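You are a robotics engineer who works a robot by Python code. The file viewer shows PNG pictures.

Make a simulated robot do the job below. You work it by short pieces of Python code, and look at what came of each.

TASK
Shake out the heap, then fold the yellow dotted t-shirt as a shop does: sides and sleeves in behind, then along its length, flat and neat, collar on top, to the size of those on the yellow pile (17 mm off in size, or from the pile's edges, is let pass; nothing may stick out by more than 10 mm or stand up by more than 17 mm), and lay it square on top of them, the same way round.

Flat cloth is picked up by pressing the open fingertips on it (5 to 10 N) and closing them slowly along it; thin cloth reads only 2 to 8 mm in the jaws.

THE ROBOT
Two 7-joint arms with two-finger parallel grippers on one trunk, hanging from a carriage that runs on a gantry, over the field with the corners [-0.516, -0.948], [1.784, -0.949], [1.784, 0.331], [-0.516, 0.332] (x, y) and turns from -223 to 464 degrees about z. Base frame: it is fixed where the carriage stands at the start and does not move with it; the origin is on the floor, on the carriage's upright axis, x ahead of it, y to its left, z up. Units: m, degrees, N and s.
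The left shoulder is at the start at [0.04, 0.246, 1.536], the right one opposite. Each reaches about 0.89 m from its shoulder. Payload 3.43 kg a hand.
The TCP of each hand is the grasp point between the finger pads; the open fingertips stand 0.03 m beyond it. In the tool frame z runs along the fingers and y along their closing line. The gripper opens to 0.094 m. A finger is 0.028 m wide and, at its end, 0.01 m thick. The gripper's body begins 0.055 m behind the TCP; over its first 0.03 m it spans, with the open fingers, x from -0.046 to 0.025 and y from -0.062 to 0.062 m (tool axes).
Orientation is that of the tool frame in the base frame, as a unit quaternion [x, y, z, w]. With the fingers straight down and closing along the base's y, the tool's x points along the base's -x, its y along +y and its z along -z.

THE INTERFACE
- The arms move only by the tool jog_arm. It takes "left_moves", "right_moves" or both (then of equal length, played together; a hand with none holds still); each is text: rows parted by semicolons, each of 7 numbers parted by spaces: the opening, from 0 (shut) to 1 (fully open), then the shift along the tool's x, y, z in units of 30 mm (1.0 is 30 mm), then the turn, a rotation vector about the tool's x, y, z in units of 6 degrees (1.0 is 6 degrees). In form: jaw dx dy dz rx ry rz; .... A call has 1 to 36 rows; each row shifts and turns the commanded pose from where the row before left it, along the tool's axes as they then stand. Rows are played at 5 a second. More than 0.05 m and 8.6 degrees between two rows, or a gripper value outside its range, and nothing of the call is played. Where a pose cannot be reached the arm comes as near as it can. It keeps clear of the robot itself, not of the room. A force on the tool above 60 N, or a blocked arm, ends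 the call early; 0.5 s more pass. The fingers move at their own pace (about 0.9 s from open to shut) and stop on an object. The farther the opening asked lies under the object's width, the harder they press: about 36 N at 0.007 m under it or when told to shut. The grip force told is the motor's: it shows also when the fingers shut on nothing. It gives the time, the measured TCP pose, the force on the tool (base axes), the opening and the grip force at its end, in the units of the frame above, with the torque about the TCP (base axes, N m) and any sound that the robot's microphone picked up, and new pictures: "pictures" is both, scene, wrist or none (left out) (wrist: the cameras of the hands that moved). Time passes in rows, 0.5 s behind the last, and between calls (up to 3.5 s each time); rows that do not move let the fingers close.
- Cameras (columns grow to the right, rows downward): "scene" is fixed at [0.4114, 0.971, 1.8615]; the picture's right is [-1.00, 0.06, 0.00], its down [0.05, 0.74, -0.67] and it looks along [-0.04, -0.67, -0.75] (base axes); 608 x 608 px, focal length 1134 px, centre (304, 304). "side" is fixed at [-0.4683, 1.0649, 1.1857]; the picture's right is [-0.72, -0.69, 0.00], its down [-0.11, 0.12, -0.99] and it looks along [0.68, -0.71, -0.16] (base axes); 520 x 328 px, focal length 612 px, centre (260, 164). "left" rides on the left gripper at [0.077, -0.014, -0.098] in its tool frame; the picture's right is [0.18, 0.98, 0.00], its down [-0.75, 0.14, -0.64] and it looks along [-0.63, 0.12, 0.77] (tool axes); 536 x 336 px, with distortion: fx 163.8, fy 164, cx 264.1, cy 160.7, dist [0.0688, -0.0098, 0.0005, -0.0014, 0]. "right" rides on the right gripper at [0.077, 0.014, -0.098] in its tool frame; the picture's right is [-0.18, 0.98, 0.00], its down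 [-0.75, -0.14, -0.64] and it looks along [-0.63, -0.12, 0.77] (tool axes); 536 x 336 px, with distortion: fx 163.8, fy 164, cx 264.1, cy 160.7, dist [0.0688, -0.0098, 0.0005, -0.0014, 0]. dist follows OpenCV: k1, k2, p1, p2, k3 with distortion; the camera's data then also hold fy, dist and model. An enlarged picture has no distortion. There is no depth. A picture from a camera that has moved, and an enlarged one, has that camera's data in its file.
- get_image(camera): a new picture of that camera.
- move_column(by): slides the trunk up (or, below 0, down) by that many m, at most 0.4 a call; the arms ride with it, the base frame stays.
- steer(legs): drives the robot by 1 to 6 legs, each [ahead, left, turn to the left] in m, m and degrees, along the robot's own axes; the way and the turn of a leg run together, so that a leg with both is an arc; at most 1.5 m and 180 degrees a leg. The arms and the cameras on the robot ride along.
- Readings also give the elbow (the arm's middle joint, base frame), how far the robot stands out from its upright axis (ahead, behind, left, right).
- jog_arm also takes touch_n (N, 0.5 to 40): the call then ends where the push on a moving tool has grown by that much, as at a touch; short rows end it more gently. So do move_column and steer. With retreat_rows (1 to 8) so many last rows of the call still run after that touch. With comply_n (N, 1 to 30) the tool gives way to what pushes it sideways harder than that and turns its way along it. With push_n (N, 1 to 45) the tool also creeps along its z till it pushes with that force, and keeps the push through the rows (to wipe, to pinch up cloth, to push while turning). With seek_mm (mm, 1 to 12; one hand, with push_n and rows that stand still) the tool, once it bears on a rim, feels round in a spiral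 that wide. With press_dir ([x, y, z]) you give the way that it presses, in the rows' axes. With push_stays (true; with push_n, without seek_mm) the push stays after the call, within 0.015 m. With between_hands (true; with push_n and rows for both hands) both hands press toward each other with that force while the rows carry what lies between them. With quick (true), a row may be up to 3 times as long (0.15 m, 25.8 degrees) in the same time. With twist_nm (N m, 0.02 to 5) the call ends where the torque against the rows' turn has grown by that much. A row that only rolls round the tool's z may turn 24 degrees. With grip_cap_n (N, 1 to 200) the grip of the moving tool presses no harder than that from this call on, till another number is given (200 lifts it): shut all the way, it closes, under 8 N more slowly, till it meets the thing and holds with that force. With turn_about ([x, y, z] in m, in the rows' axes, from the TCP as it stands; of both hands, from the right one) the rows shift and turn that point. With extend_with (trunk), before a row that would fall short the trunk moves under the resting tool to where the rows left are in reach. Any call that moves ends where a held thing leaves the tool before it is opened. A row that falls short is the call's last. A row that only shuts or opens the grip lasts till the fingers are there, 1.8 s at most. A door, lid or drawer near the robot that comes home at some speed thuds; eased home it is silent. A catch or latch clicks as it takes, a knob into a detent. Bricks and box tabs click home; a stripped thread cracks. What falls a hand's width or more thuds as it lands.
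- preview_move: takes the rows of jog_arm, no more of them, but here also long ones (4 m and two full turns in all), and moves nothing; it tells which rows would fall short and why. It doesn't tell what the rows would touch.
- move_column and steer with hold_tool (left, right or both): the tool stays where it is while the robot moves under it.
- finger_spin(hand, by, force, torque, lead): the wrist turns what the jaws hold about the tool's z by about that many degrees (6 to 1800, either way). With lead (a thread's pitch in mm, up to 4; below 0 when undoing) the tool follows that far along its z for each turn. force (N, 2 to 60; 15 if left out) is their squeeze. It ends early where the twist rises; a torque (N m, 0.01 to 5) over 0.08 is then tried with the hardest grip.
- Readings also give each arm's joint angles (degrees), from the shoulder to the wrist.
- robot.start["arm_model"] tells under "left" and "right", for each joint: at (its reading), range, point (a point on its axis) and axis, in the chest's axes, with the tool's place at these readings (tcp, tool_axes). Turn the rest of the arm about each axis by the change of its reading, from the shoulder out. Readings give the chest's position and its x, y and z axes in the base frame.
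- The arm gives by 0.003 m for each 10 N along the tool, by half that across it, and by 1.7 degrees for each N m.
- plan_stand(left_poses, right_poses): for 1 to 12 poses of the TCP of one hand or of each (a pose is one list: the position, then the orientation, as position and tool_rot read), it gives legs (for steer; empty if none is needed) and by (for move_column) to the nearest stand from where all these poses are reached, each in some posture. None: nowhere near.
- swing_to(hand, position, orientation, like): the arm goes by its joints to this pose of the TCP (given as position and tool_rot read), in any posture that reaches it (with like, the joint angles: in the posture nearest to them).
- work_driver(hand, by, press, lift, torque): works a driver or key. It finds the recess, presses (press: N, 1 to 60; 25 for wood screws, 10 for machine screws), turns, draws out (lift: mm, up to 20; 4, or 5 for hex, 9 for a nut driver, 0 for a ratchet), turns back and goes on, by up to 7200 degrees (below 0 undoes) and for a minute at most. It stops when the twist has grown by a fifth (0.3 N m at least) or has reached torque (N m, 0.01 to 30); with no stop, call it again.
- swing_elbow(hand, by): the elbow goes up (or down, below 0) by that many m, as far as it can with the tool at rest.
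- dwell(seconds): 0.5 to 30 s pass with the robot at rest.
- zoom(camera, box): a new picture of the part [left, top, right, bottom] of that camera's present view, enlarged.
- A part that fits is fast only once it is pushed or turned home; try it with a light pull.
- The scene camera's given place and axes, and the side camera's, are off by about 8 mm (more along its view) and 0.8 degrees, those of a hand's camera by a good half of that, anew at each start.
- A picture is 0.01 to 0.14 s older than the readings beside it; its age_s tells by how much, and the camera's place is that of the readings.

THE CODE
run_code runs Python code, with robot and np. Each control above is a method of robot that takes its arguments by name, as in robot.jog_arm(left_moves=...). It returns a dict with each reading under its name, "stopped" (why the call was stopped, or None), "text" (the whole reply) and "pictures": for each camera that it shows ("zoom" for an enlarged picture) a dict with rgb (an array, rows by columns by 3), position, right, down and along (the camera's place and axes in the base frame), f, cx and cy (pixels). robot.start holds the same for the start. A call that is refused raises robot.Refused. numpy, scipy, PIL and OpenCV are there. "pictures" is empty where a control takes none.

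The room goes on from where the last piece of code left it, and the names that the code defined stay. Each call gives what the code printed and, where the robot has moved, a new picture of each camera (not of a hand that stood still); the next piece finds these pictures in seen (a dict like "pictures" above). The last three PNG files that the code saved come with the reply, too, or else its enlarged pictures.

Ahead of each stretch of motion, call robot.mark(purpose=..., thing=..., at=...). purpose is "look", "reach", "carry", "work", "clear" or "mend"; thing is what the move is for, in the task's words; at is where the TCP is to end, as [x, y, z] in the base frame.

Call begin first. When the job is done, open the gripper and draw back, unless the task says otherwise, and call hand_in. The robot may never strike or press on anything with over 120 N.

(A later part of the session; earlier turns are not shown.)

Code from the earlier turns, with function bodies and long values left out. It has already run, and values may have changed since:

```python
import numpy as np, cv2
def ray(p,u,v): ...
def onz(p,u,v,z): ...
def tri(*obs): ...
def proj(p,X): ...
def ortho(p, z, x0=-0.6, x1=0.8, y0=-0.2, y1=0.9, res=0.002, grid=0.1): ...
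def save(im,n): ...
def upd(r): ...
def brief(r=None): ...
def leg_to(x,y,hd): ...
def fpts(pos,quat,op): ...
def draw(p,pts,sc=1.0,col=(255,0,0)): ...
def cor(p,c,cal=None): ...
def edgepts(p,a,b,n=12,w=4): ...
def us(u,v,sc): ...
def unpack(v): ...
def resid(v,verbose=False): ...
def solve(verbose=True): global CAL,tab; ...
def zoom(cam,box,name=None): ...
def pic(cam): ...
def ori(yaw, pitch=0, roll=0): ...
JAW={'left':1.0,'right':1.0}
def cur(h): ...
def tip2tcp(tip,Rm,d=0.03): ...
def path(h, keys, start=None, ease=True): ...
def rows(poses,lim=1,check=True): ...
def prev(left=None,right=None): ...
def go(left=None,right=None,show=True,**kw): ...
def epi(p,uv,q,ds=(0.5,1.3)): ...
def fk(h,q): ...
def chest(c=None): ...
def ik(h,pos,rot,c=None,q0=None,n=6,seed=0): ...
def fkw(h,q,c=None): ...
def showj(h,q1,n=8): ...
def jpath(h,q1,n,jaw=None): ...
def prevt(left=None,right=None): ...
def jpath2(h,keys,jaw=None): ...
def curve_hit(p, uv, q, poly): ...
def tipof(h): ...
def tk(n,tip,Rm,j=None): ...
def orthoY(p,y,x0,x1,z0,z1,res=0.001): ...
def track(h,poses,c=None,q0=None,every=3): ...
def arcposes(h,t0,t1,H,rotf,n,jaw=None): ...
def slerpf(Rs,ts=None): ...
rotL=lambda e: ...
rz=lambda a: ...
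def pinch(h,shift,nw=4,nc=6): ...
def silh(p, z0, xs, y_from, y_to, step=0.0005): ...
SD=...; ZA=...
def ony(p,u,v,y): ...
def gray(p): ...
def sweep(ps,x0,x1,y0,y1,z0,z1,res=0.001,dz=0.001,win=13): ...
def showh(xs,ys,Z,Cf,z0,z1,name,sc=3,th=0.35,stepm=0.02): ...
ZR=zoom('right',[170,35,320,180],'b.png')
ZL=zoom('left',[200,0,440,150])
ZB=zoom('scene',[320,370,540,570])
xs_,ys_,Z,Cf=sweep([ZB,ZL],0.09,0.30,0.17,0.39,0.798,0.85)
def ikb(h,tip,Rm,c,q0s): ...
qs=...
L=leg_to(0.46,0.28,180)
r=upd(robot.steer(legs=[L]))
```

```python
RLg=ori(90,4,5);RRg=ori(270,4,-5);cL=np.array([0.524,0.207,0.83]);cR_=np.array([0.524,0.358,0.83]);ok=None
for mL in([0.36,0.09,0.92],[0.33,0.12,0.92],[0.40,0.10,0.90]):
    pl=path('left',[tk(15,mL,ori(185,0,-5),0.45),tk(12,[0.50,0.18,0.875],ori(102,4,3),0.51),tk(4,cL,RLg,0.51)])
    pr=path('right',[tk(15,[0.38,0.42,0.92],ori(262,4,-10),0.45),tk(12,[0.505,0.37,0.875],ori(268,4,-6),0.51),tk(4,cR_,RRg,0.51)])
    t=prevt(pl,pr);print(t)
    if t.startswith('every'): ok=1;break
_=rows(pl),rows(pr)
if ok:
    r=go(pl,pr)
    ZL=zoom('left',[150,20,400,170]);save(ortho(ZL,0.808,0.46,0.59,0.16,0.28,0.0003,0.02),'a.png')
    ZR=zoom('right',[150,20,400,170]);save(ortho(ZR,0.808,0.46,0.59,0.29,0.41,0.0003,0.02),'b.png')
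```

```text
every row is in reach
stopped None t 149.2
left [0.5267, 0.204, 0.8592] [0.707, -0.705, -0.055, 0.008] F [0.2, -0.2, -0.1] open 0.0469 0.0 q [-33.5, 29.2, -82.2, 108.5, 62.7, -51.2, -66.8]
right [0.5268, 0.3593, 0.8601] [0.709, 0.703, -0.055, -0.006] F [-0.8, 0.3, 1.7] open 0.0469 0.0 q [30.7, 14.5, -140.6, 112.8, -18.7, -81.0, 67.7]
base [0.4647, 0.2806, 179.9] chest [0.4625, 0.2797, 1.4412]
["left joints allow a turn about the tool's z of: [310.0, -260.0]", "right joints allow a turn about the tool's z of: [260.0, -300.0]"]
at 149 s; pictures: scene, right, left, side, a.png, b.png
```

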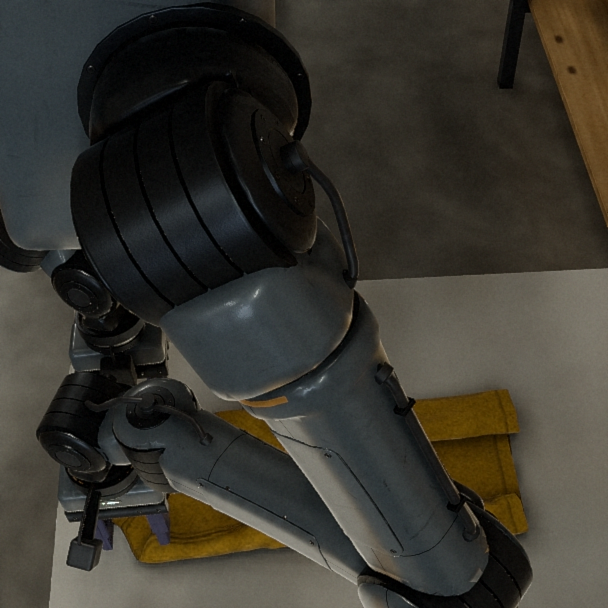

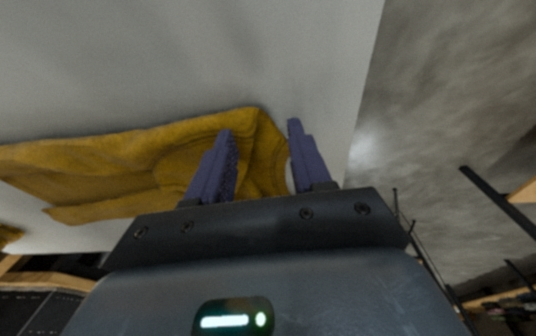

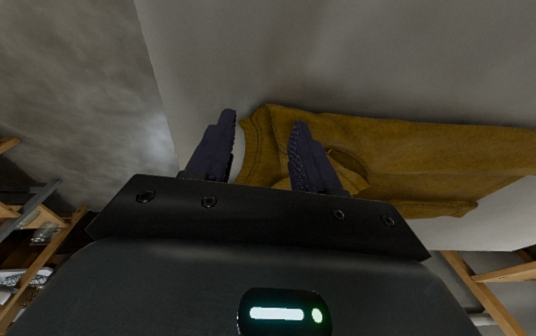

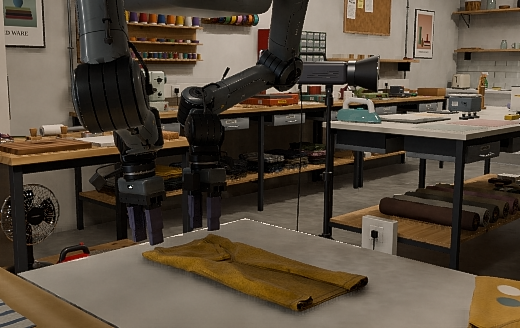

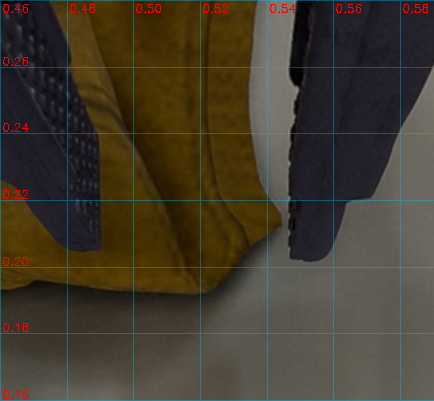

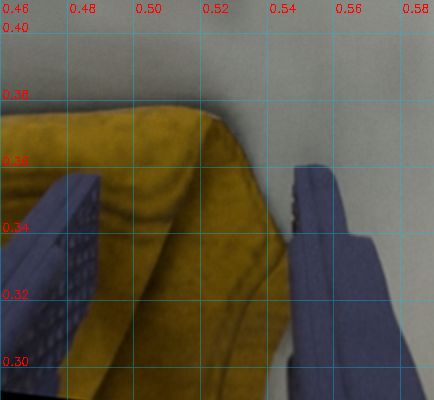

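```python
pl=path('left',[tk(4,[0.523,0.207,0.807],RLg,0.55)]);pr=path('right',[tk(4,[0.524,0.359,0.807],RRg,0.51)])
r=go(pl,pr,show=False)
pl=pinch('left',[-0.025,0,0],nw=3,nc=7);pr=pinch('right',[-0.023,0,0],nw=3,nc=7)
r=go(pl,pr,push_n=6)
def bright(p,name,g=1.8): save(np.clip(p['rgb'].astype(float)*g,0,255).astype(np.uint8),name)
ZL=zoom('left',[190,60,340,170]);ZR=zoom('right',[190,60,340,170]);ZH=zoom('side',[120,200,250,285]);bright(ZL,'a.png');bright(ZR,'b.png');bright(ZH,'c.png')
```

```text
stopped None t 153.8
left [0.5013, 0.2055, 0.8343] [0.706, -0.706, -0.059, 0.004] F [0.3, 1.0, 5.8] open 0.0042 36.2 q [-31.1, 29.4, -78.2, 106.0, 52.5, -52.6, -59.8]
right [0.5052, 0.3602, 0.8339] [0.705, 0.707, -0.057, -0.005] F [0.7, 0.4, 5.9] open 0.0042 36.0 q [33.4, 13.6, -141.7, 109.1, -17.6, -75.3, 67.5]
base [0.4647, 0.2806, 179.9] chest [0.4627, 0.2796, 1.4412]
["left joints allow a turn about the tool's z of: [280.0, -270.0]", "right joints allow a turn about the tool's z of: [270.0, -280.0]"]
at 154 s; pictures: scene, right, left, side, a.png, b.png, c.png
```

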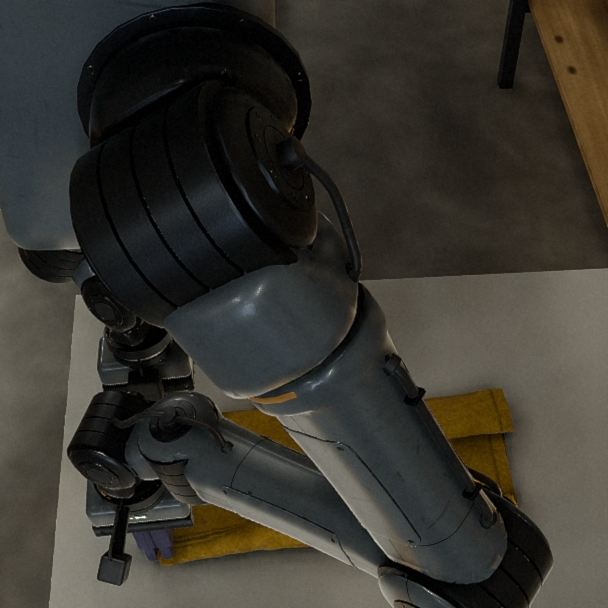

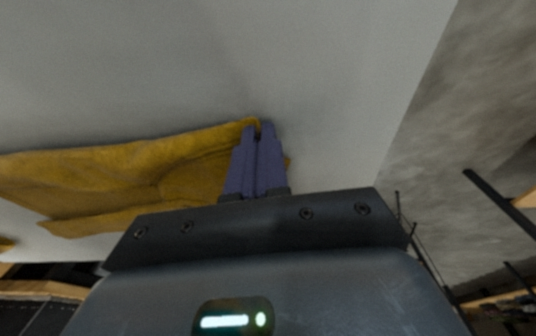

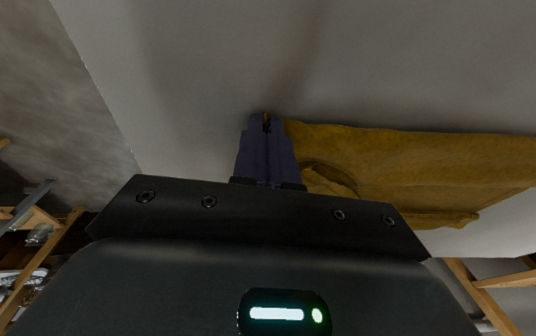

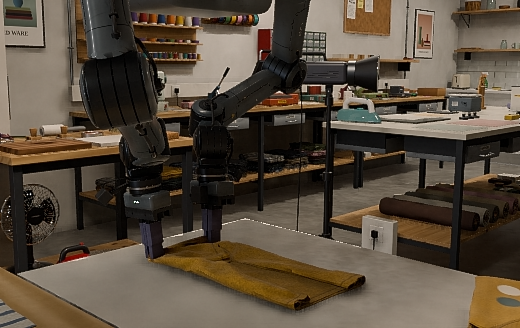

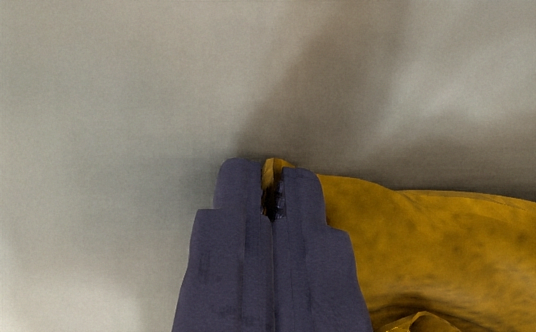

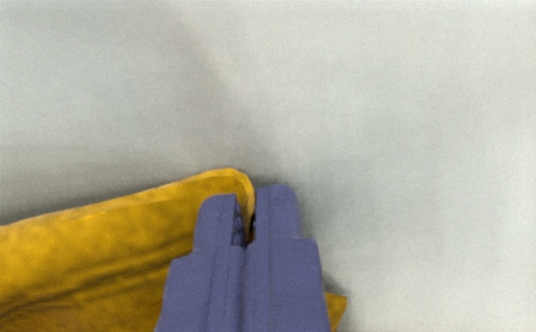

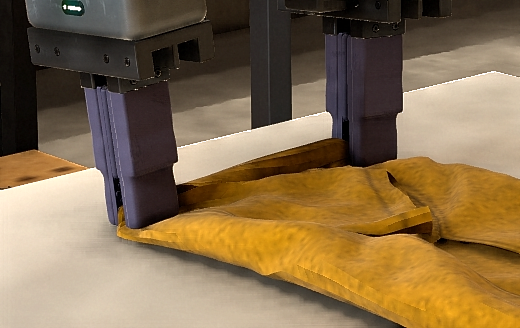

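```python
tl,tr=tipof('left'),tipof('right');print(tl,tr)
KF=[(3,0.478,0.842,0,0.05),(4,0.41,0.91,-8,0.25),(4,0.335,0.945,-17,0.5),(4,0.26,0.905,-26,0.75),(4,0.205,0.863,-32,0.92),(4,0.168,0.840,-35,1.0)]
pl=path('left',[tk(n,[x-0.002,tl[1]-0.007*f_,z],ori(90,4,ro)) for n,x,z,ro,f_ in KF])
pr=path('right',[tk(n,[x+0.002,tr[1]-0.007*f_,z],ori(270,4,-ro)) for n,x,z,ro,f_ in KF])
t=prevt(pl,pr);print(t);_=rows(pl),rows(pr)
if t.startswith('every'):
    robot.mark(purpose='work',thing='fold the t-shirt along its length, collar on top',at=[float(v) for v in pr[-1][0]])
    r=go(pl,pr)
    ZH=zoom('side',[200,220,390,328]);bright(ZH,'c.png',1.5)
    ZL=zoom('left',[130,10,430,190]);ZR=zoom('right',[110,10,410,190]);bright(ZL,'a.png',1.5);bright(ZR,'b.png',1.3)
```

```text
[0.4986323  0.20782894 0.80450974] [0.50257719 0.35799389 0.80409641]
left hand would fall short: row 14, 15, 16, 17 (row 14: joint 6 at its end (1 is at the shoulder); short by 0.009 m and 1.0 degrees; another posture of the arm reaches the last pose; with extend_with the robot looks for a place from which the rows are in reach)
at 154 s; pictures: scene, side
```

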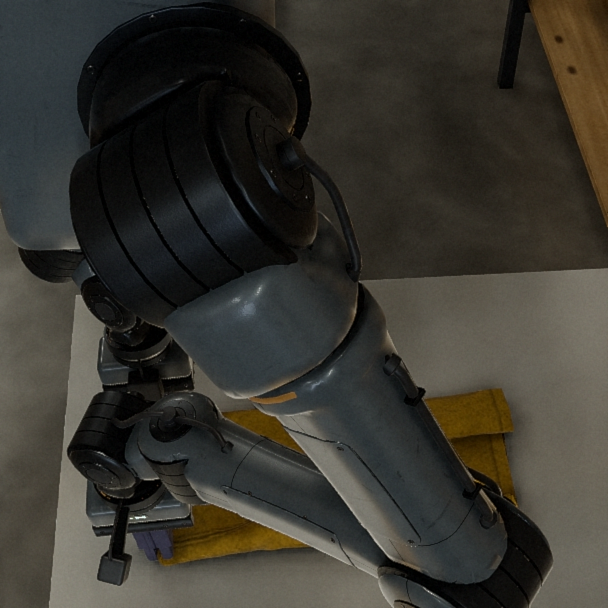

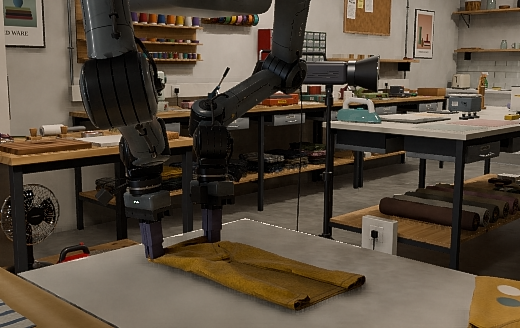

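```python
ok=None
for ros in((2,-2,-8,-15,-26,-35),(3,0,-4,-10,-22,-33),(3,0,-3,-8,-18,-28)):
    pl=path('left',[tk(n,[x-0.002,tl[1]-0.007*f_,z],ori(90,4,ro)) for (n,x,z,_,f_),ro in zip(KF,ros)])
    pr=path('right',[tk(n,[x+0.002,tr[1]-0.007*f_,z],ori(270,4,-ro)) for (n,x,z,_,f_),ro in zip(KF,ros)])
    t=prevt(pl,pr);print(t);_=rows(pl),rows(pr)
    if t.startswith('every'): ok=1;break
if ok:
    robot.mark(purpose='work',thing='fold the t-shirt along its length, collar on top',at=[float(v) for v in pr[-1][0]])
    r=go(pl,pr)
    ZH=zoom('side',[200,220,390,328]);bright(ZH,'c.png',1.5)
    ZL=zoom('left',[130,10,430,190]);ZR=zoom('right',[110,10,410,190]);bright(ZL,'a.png',1.5);bright(ZR,'b.png',1.3)
```

```text
every row is in reach
stopped None t 161.5
left [0.1476, 0.199, 0.8614] [-0.668, 0.68, -0.192, 0.235] F [-0.7, -0.1, 0.3] open 0.0038 35.2 q [3.0, -9.3, -15.1, 74.8, 13.2, -113.5, -86.3]
right [0.1515, 0.3532, 0.8629] [0.67, 0.679, 0.19, 0.233] F [0.0, -0.2, 2.8] open 0.0038 36.3 q [2.1, -10.9, -13.6, 75.6, 6.4, -113.0, -80.5]
base [0.4647, 0.2806, 179.9] chest [0.4627, 0.2797, 1.4411]
["left joints allow a turn about the tool's z of: [20.0, -50.0]", "right joints allow a turn about the tool's z of: [40.0, -10.0]"]
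at 162 s; pictures: scene, right, left, side, c.png, a.png, b.png
```

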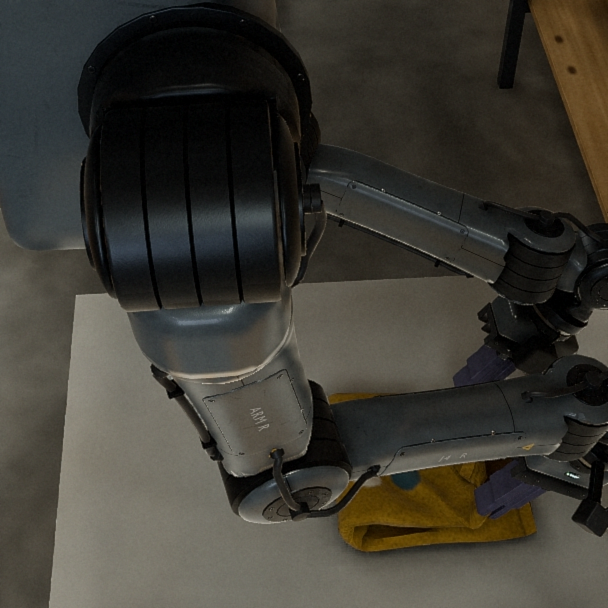

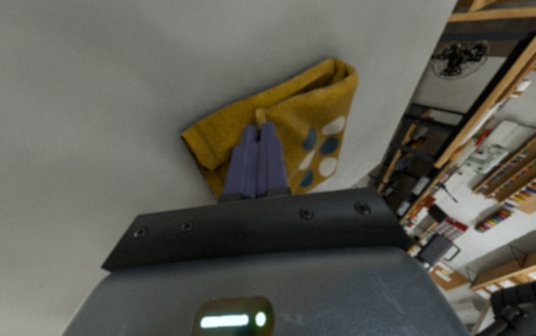

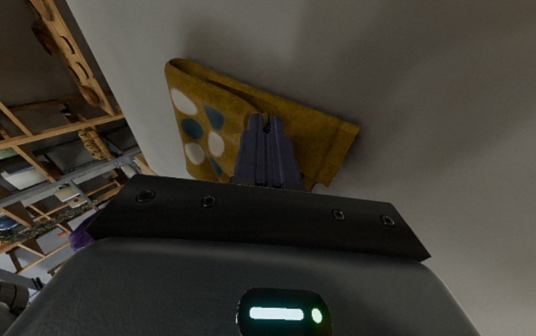

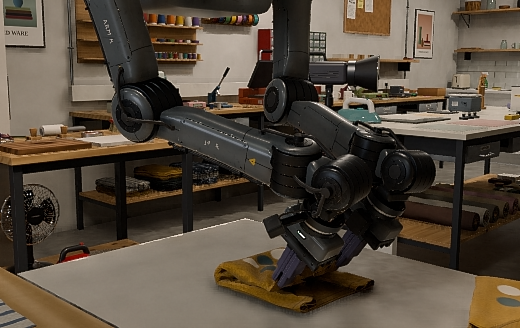

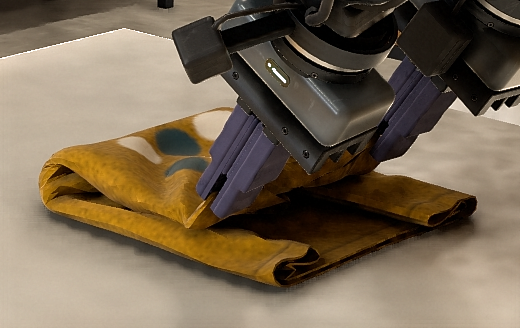

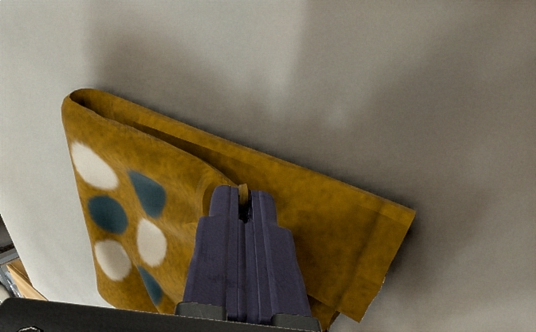

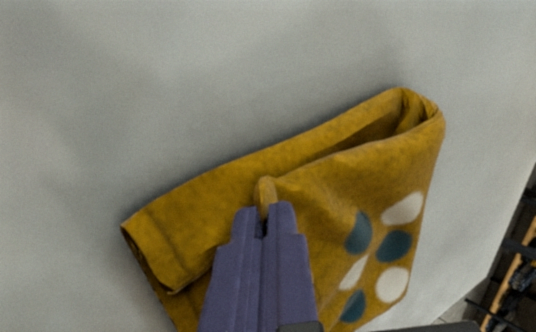

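```python
SC=zoom('scene',[310,370,570,580]);bright(SC,'a.png',1.8)
save(np.clip(ortho(ZL,0.81,0.07,0.37,0.15,0.39,0.0004,0.02)*1.5,0,255).astype(np.uint8),'b.png')
save(np.clip(ortho(ZR,0.81,0.07,0.37,0.17,0.41,0.0004,0.02)*1.3,0,255).astype(np.uint8),'c.png')
print('far loop top',ony(ZH,70,147,0.36),'far loop end',ony(ZH,39,185,0.37),'near loop top',ony(ZH,225,108,0.20))
print('far hem',ony(ZH,276,275,0.362),'near hem',ony(ZH,476,205,0.183))
print(tipof('left'),tipof('right'))
```

```text
far loop top [0.2916 0.36   0.8427] far loop end [0.3105 0.37   0.815 ] near loop top [0.3008 0.2    0.8324]
far hem [0.1163 0.362  0.8075] near hem [0.0991 0.183  0.8075]
[0.16487105 0.20058407 0.8369214 ] [0.16862477 0.35157454 0.83832155]
at 162 s; pictures: a.png, b.png, c.png
```

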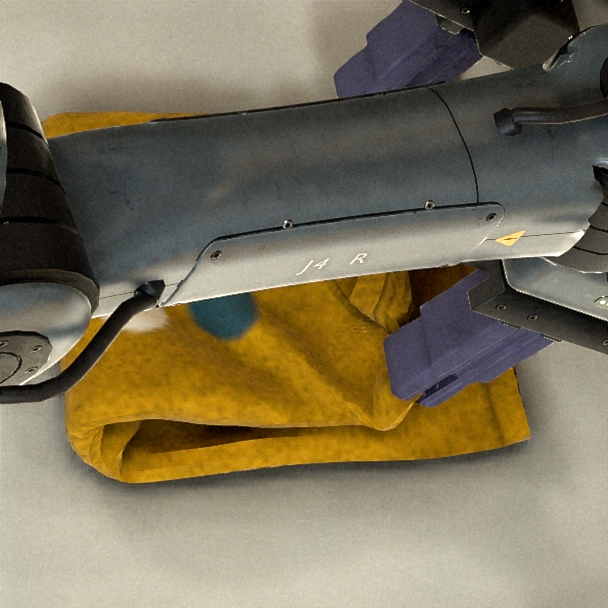

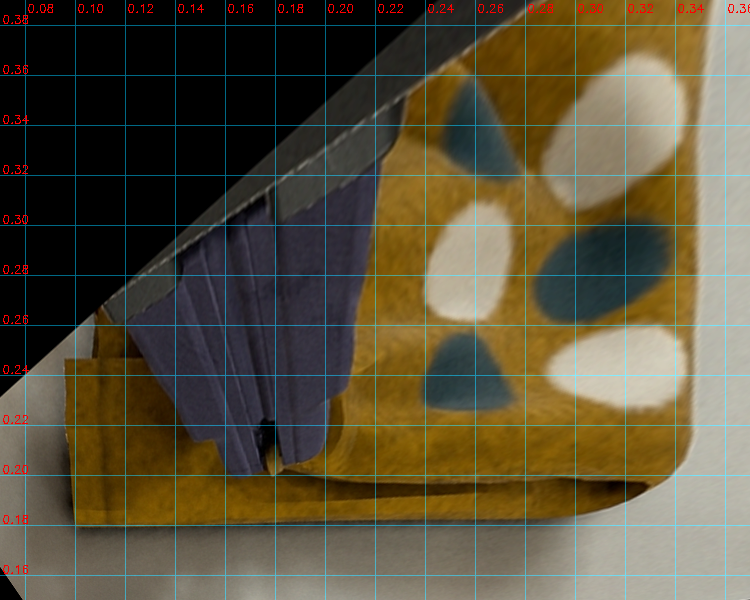

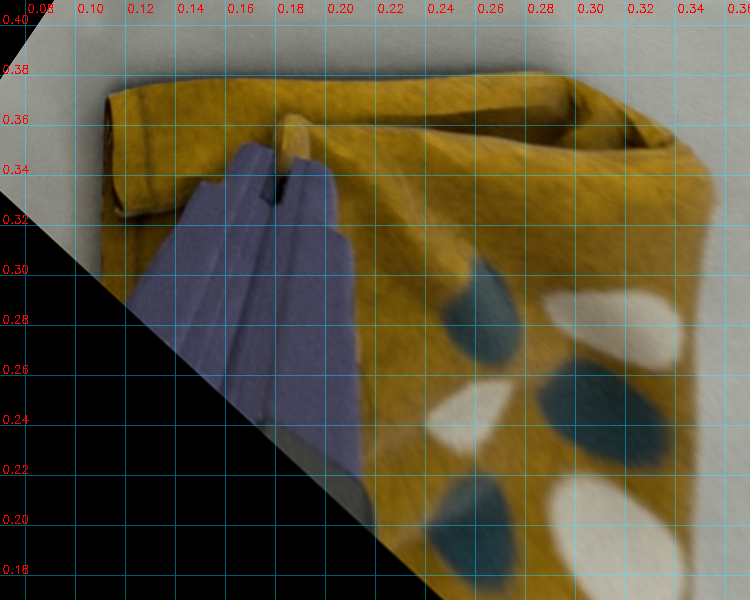

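```python
tl,tr=tipof('left'),tipof('right');RL0=cur('left')[1];RR0=cur('right')[1]
pl=path('left',[tk(4,tl+[-0.015,-0.002,-0.002],RL0)]);pr=path('right',[tk(4,tr+[-0.014,0.001,-0.002],RR0)])
print(prevt(pl,pr))
r=go(pl,pr)
ZH=zoom('side',[200,220,390,328]);bright(ZH,'a.png',1.5)
ZL=zoom('left',[130,10,430,190]);ZR=zoom('right',[110,10,410,190])
save(np.clip(ortho(ZL,0.81,0.07,0.37,0.15,0.39,0.0004,0.02)*1.5,0,255).astype(np.uint8),'b.png')
save(np.clip(ortho(ZR,0.81,0.07,0.37,0.17,0.41,0.0004,0.02)*1.3,0,255).astype(np.uint8),'c.png')
print(tipof('left'),tipof('right'))
```

```text
every row is in reach
stopped None t 162.9
left [0.1317, 0.1968, 0.8593] [-0.668, 0.68, -0.192, 0.234] F [-1.3, 0.6, -0.9] open 0.0038 35.8 q [5.7, -9.8, -13.9, 71.4, 12.8, -112.7, -86.7]
right [0.1373, 0.3542, 0.8606] [0.67, 0.679, 0.19, 0.233] F [1.1, -0.6, 2.7] open 0.0038 35.6 q [4.6, -11.2, -12.6, 72.4, 6.2, -112.3, -80.9]
base [0.4647, 0.2806, 179.9] chest [0.4624, 0.2797, 1.4411]
["left joints allow a turn about the tool's z of: [20.0, -50.0]", "right joints allow a turn about the tool's z of: [40.0, 0.0]"]
[0.14893835 0.19834474 0.83479586] [0.15442477 0.35257454 0.83602155]
at 163 s; pictures: scene, right, left, side, a.png, b.png, c.png
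```

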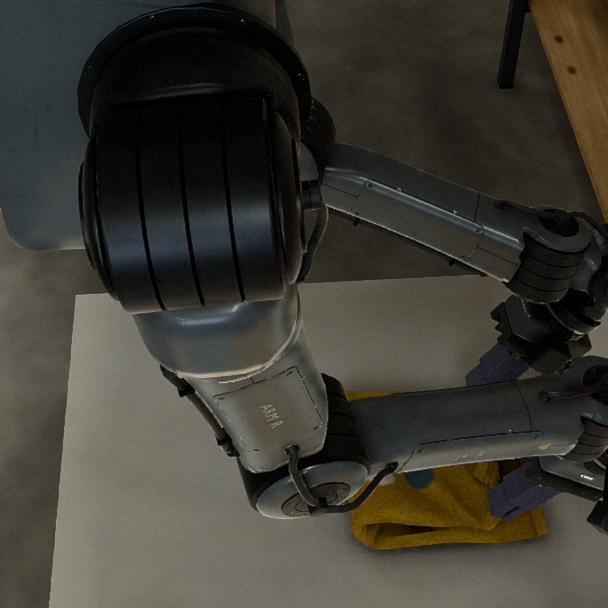

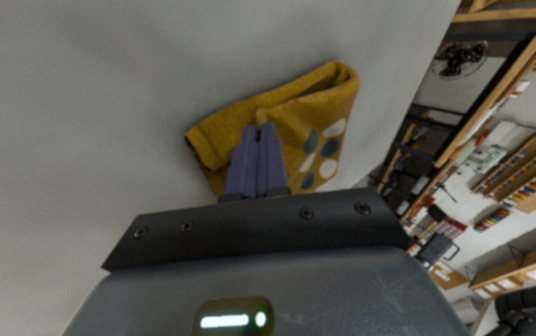

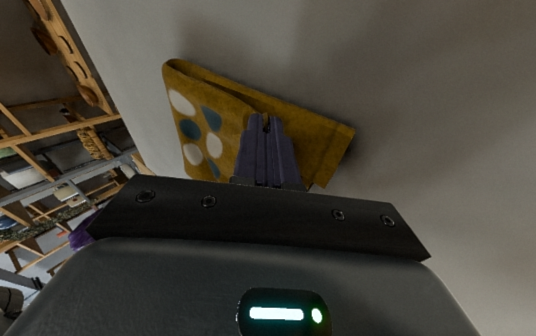

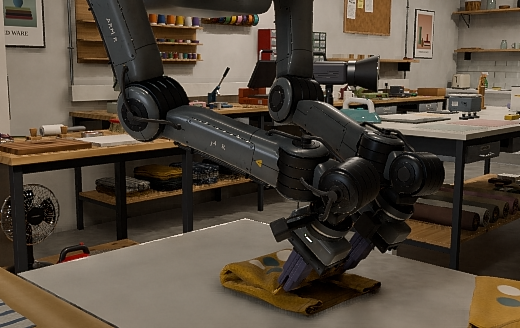

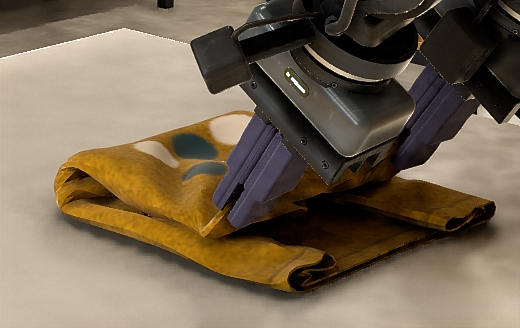

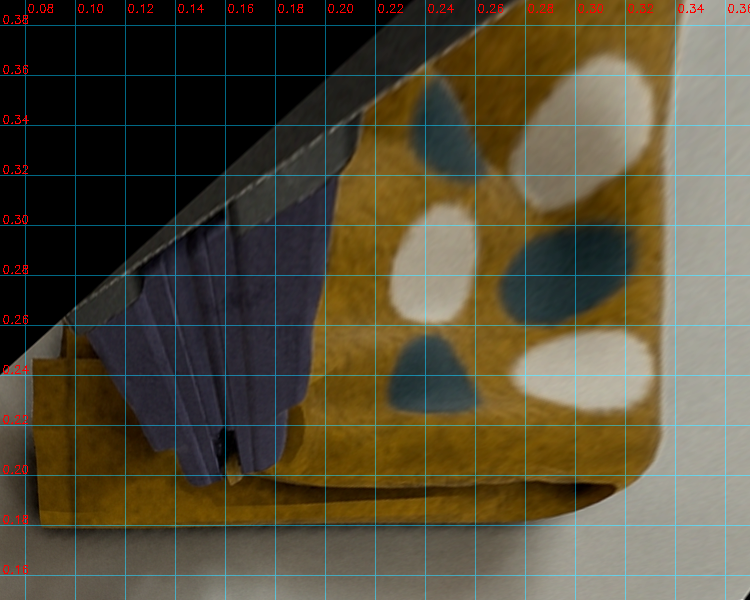

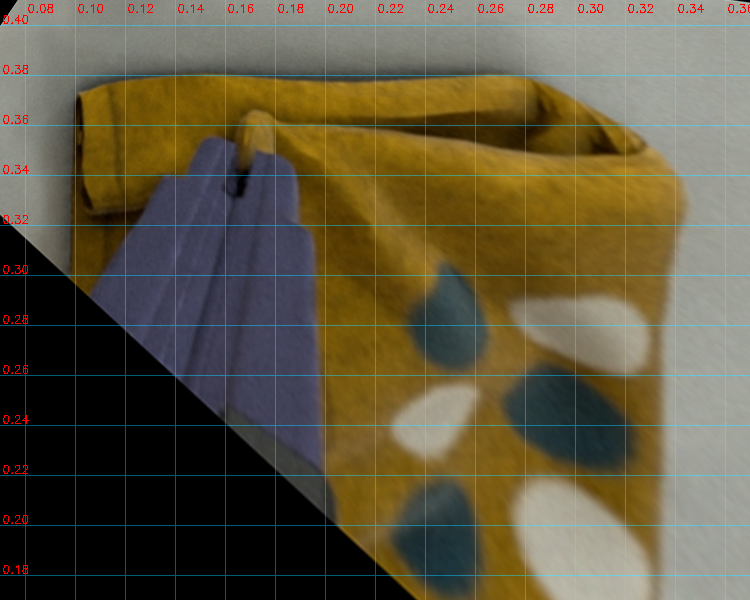

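```python
tl,tr=tipof('left'),tipof('right');RL0=cur('left')[1];RR0=cur('right')[1]
def rel(t0,Ra,Rb): return [tk(2,t0+[0,0,0.003],Ra,0.2),tk(1,t0+[-0.001,0,0.003],Ra,0.2),tk(4,t0+[-0.035,0,0.005],Ra,0.22),tk(4,t0+[-0.05,0,0.035],Rb,0.6)]
pl=path('left',rel(tl,RL0,ori(90,4,-18)));pr=path('right',rel(tr,RR0,ori(270,4,18)))
t=prevt(pl,pr);print(t)
if t.startswith('every'):
    robot.mark(purpose='clear',thing='the shoulders of the folded t-shirt',at=[float(v) for v in pr[-1][0]])
    r=go(pl,pr)
    ZH=zoom('side',[200,220,400,328]);bright(ZH,'a.png',1.5)
    ZL=zoom('left',[110,10,410,190]);ZR=zoom('right',[130,10,430,190])
    bright(ZL,'b.png',1.5);bright(ZR,'c.png',1.3)
```

```text
every row is in reach
stopped stopped in row 5 (right hand): the arm was blocked (arm near the robot's body); the commanded pose is now the measured one t 166.6
left [0.1305, 0.1969, 0.8623] [-0.668, 0.679, -0.192, 0.235] F [-2.4, -0.8, 0.3] open 0.0189 0.1 q [5.8, -9.8, -13.9, 71.8, 12.6, -113.2, -86.5]
right [0.1352, 0.3547, 0.8634] [0.668, 0.68, 0.19, 0.234] F [-1.1, 1.7, 0.4] open 0.0189 0.0 q [4.9, -11.3, -12.4, 72.4, 5.8, -112.9, -80.9]
base [0.4648, 0.2806, 179.9] chest [0.4626, 0.2797, 1.441]
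["left joints allow a turn about the tool's z of: [10.0, -50.0]", "right joints allow a turn about the tool's z of: [40.0, 0.0]", 'stops so far: 1', "stopped in row 5 (right hand): the arm was blocked (arm near the robot's body); the commanded pose is now the measured one"]
at 167 s; pictures: scene, right, left, side, a.png, b.png, c.png
```

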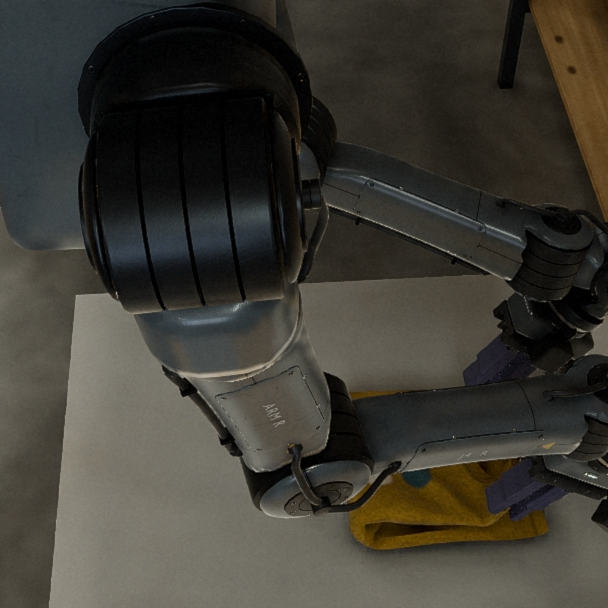

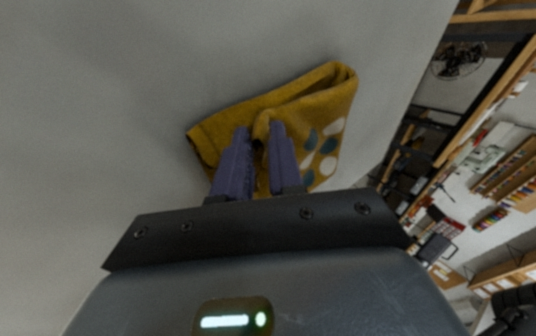

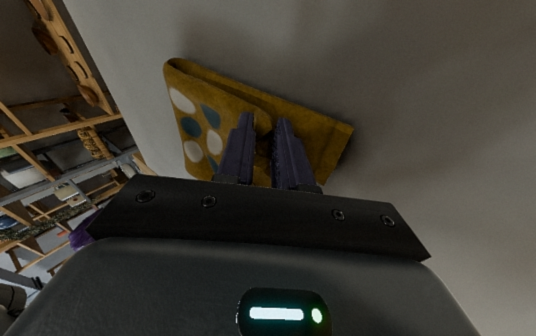

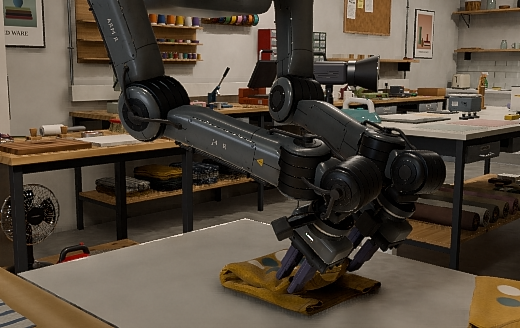

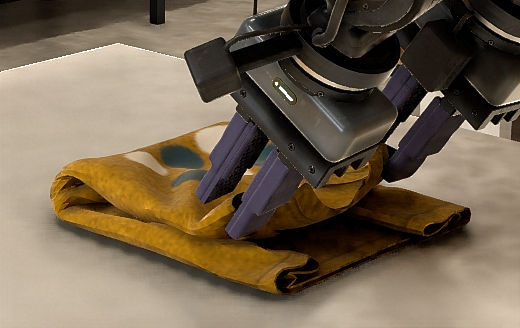

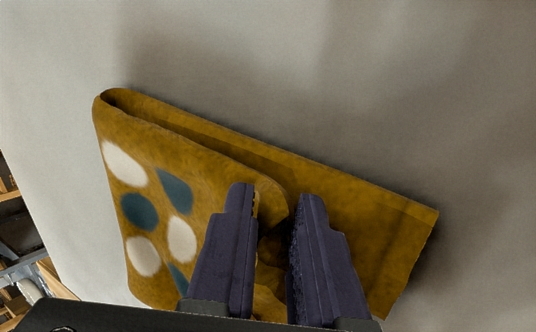

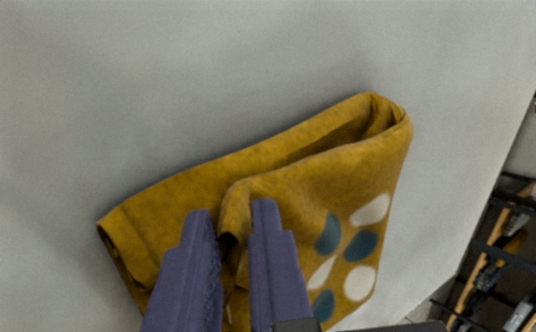

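```python
JAW['left']=JAW['right']=0.2
tl,tr=tipof('left'),tipof('right')
def rel(t0,yaw,sg): return [tk(2,t0+[-0.010,0,0.000],ori(yaw,6,sg*28),0.2),tk(3,t0+[-0.036,0,0.002],ori(yaw,7,sg*23),0.2),tk(4,t0+[-0.05,0,0.035],ori(yaw,7,sg*14),0.6)]
pl=path('left',rel(tl,90,-1));pr=path('right',rel(tr,270,1))
t=prevt(pl,pr);print(t)
if t.startswith('every'):
    r=go(pl,pr)
    ZH=zoom('side',[200,220,400,328]);bright(ZH,'a.png',1.5)
    ZL=zoom('left',[110,10,410,190]);ZR=zoom('right',[130,10,430,190])
    bright(ZL,'b.png',1.5);bright(ZR,'c.png',1.3)
```

```text
every row is in reach
stopped None t 169.2
left [0.0904, 0.1946, 0.9015] [-0.695, 0.706, -0.041, 0.129] F [-0.4, 0.1, 0.3] open 0.056 0.1 q [-0.7, -7.9, -15.2, 90.4, 12.0, -103.6, -86.5]
right [0.0954, 0.3569, 0.9033] [0.695, 0.706, 0.043, 0.129] F [-0.8, 0.8, -1.1] open 0.0567 0.1 q [-1.3, -9.1, -14.4, 90.8, 4.6, -103.7, -80.4]
base [0.4647, 0.2806, 179.9] chest [0.4626, 0.2796, 1.441]
["left joints allow a turn about the tool's z of: [50.0, -60.0]", "right joints allow a turn about the tool's z of: [50.0, -30.0]", 'stops so far: 1']
at 169 s; pictures: scene, right, left, side, a.png, b.png, c.png
```

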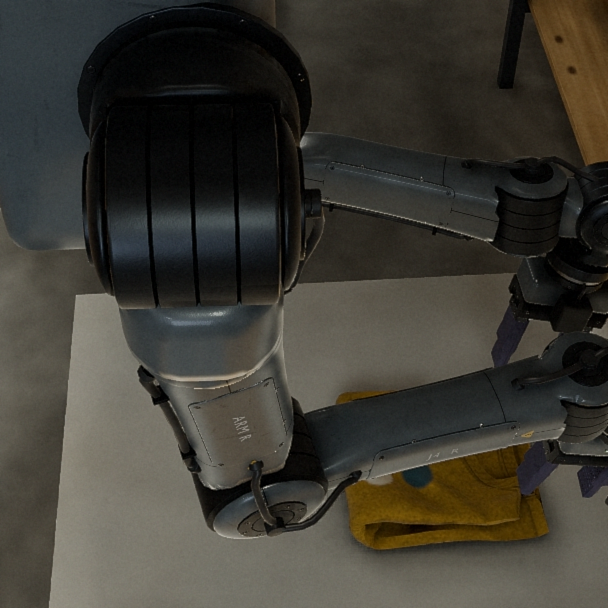

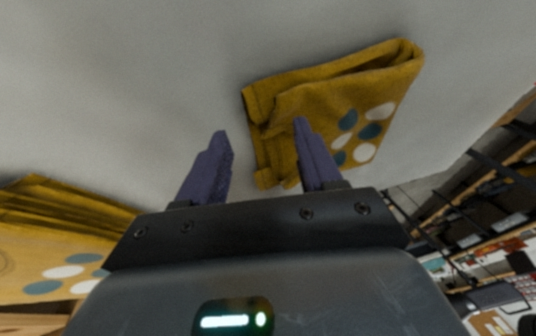

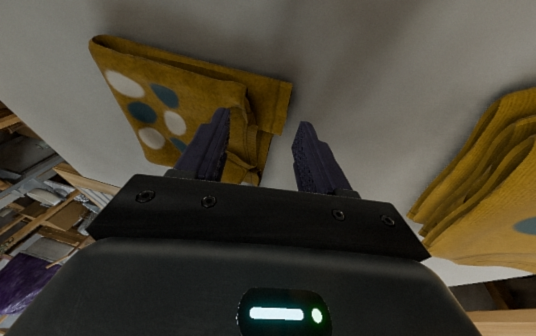

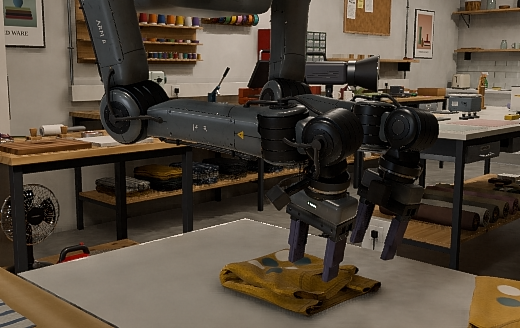

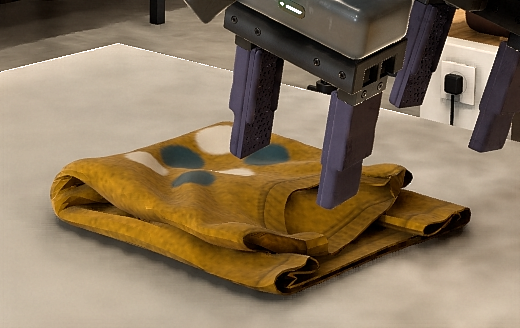

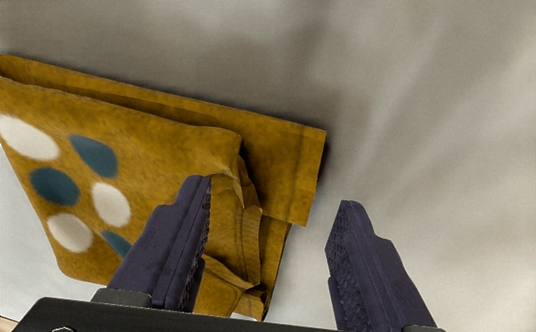

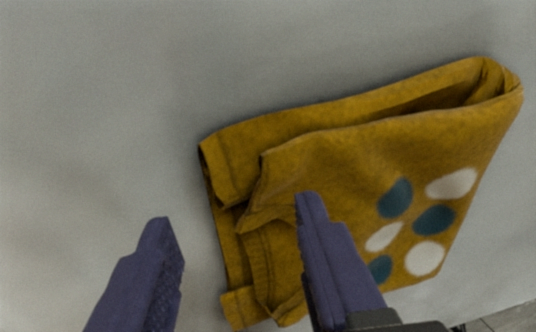

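```python
ZL2=zoom('left',[200,60,330,190]);ZR2=zoom('right',[220,60,350,195]);ZH2=zoom('side',[280,255,390,325])
def up2(p,name,g=1.5,sc=2): save(cv2.resize(np.clip(p['rgb'].astype(float)*g,0,255).astype(np.uint8),None,fx=sc,fy=sc,interpolation=cv2.INTER_CUBIC),name)
up2(ZL2,'a.png',1.7);up2(ZR2,'b.png',1.4);up2(ZH2,'c.png',1.7)
PL_=zoom('left',[390,70,536,290]);PR_=zoom('right',[0,160,160,320]);PS_=zoom('side',[440,265,520,328])
```

```text
at 169 s; pictures: a.png, b.png, c.png
```

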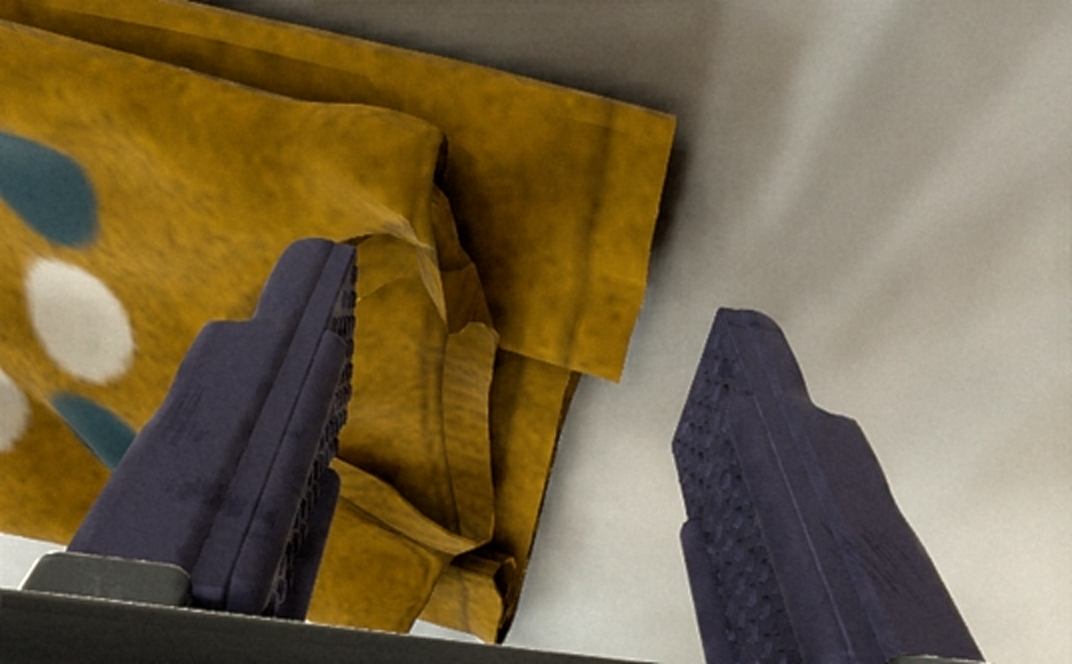

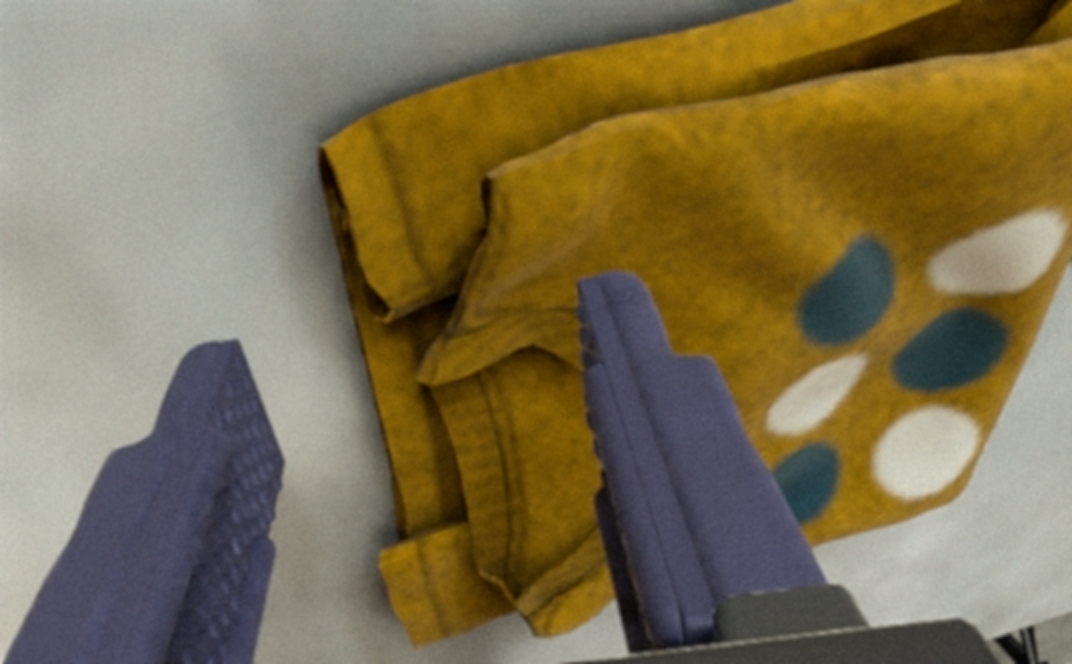

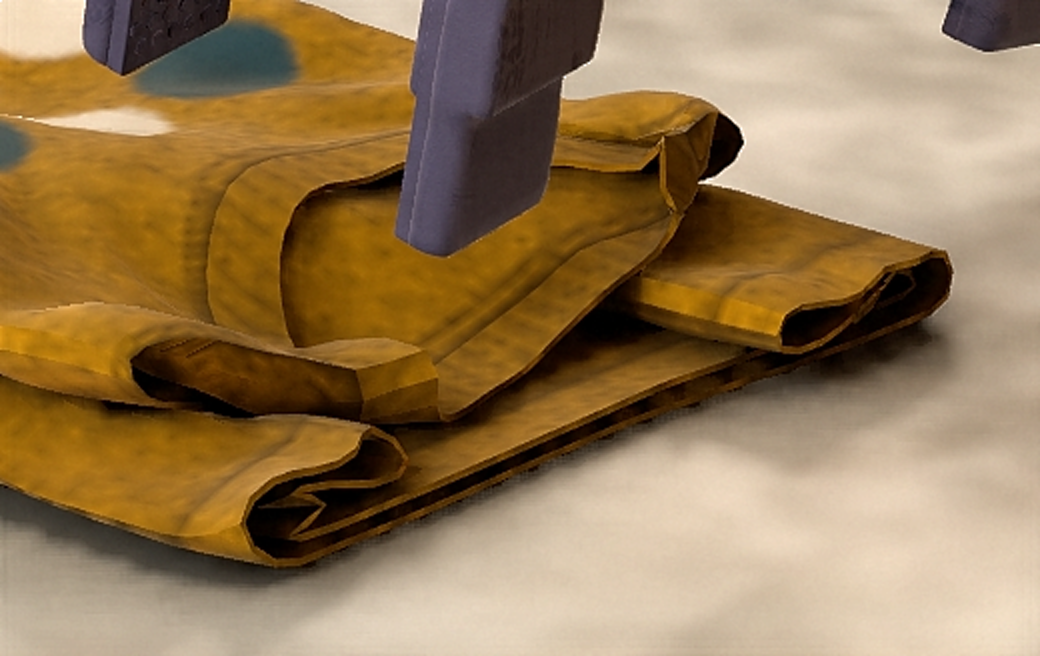

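```python
U=lambda u,v:us(u,v,2)
def T_(*o): X,e=tri(*o);return np.round(X,4).tolist(),e
print('near flap edge',T_((ZL2,*U(619,382)),(ZR2,*U(381,552)),(ZH2,*U(782,330))))
print('near hem corner',T_((ZL2,*U(676,116)),(ZH2,*U(950,275))),T_((ZL2,*U(676,116)),(ZR2,*U(417,645))))
print('far flap edge',T_((ZR2,*U(388,320)),(ZH2,*U(405,460))))
print('far hem corner',T_((ZR2,*U(321,148)),(ZH2,*U(246,520))))
print('far shoulder',T_((ZR2,*U(486,180)),(ZH2,*U(132,358))))
print('far collar tip',T_((ZR2,*U(420,378)),(ZH2,*U(432,352))),T_((ZL2,*U(490,541)),(ZH2,*U(438,385))))
print('near shoulder',T_((ZL2,*U(444,135)),(ZH2,*U(742,140))))
print('near collar tip',T_((ZL2,*U(447,334)),(ZR2,*U(515,603)),(ZH2,*U(663,140))))
up2(PL_,'a.png',1.5);up2(PR_,'b.png',1.3)
up2(zoom('left',[70,20,250,180]),'c.png',1.6)
```

```text
near flap edge ([0.0838, 0.2418, 0.8139], [0.0017, 0.0027, 0.0013])
near hem corner ([0.0859, 0.1806, 0.8078], [0.0005, 0.0005]) ([0.087, 0.1797, 0.8097], [0.0017, 0.0017])
far flap edge ([0.1061, 0.3212, 0.8059], [0.001, 0.001])
far hem corner ([0.0997, 0.372, 0.8121], [0.0011, 0.0011])
far shoulder ([0.1309, 0.3641, 0.8295], [0.0006, 0.0006])
far collar tip ([0.1091, 0.3112, 0.8214], [0.0016, 0.0016]) ([0.107, 0.3101, 0.8166], [0.0002, 0.0002])
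near shoulder ([0.1281, 0.1882, 0.8256], [0.0005, 0.0005])
near collar tip ([0.1215, 0.2253, 0.8367], [0.0011, 0.0016, 0.0007])
at 169 s; pictures: a.png, b.png, c.png
```

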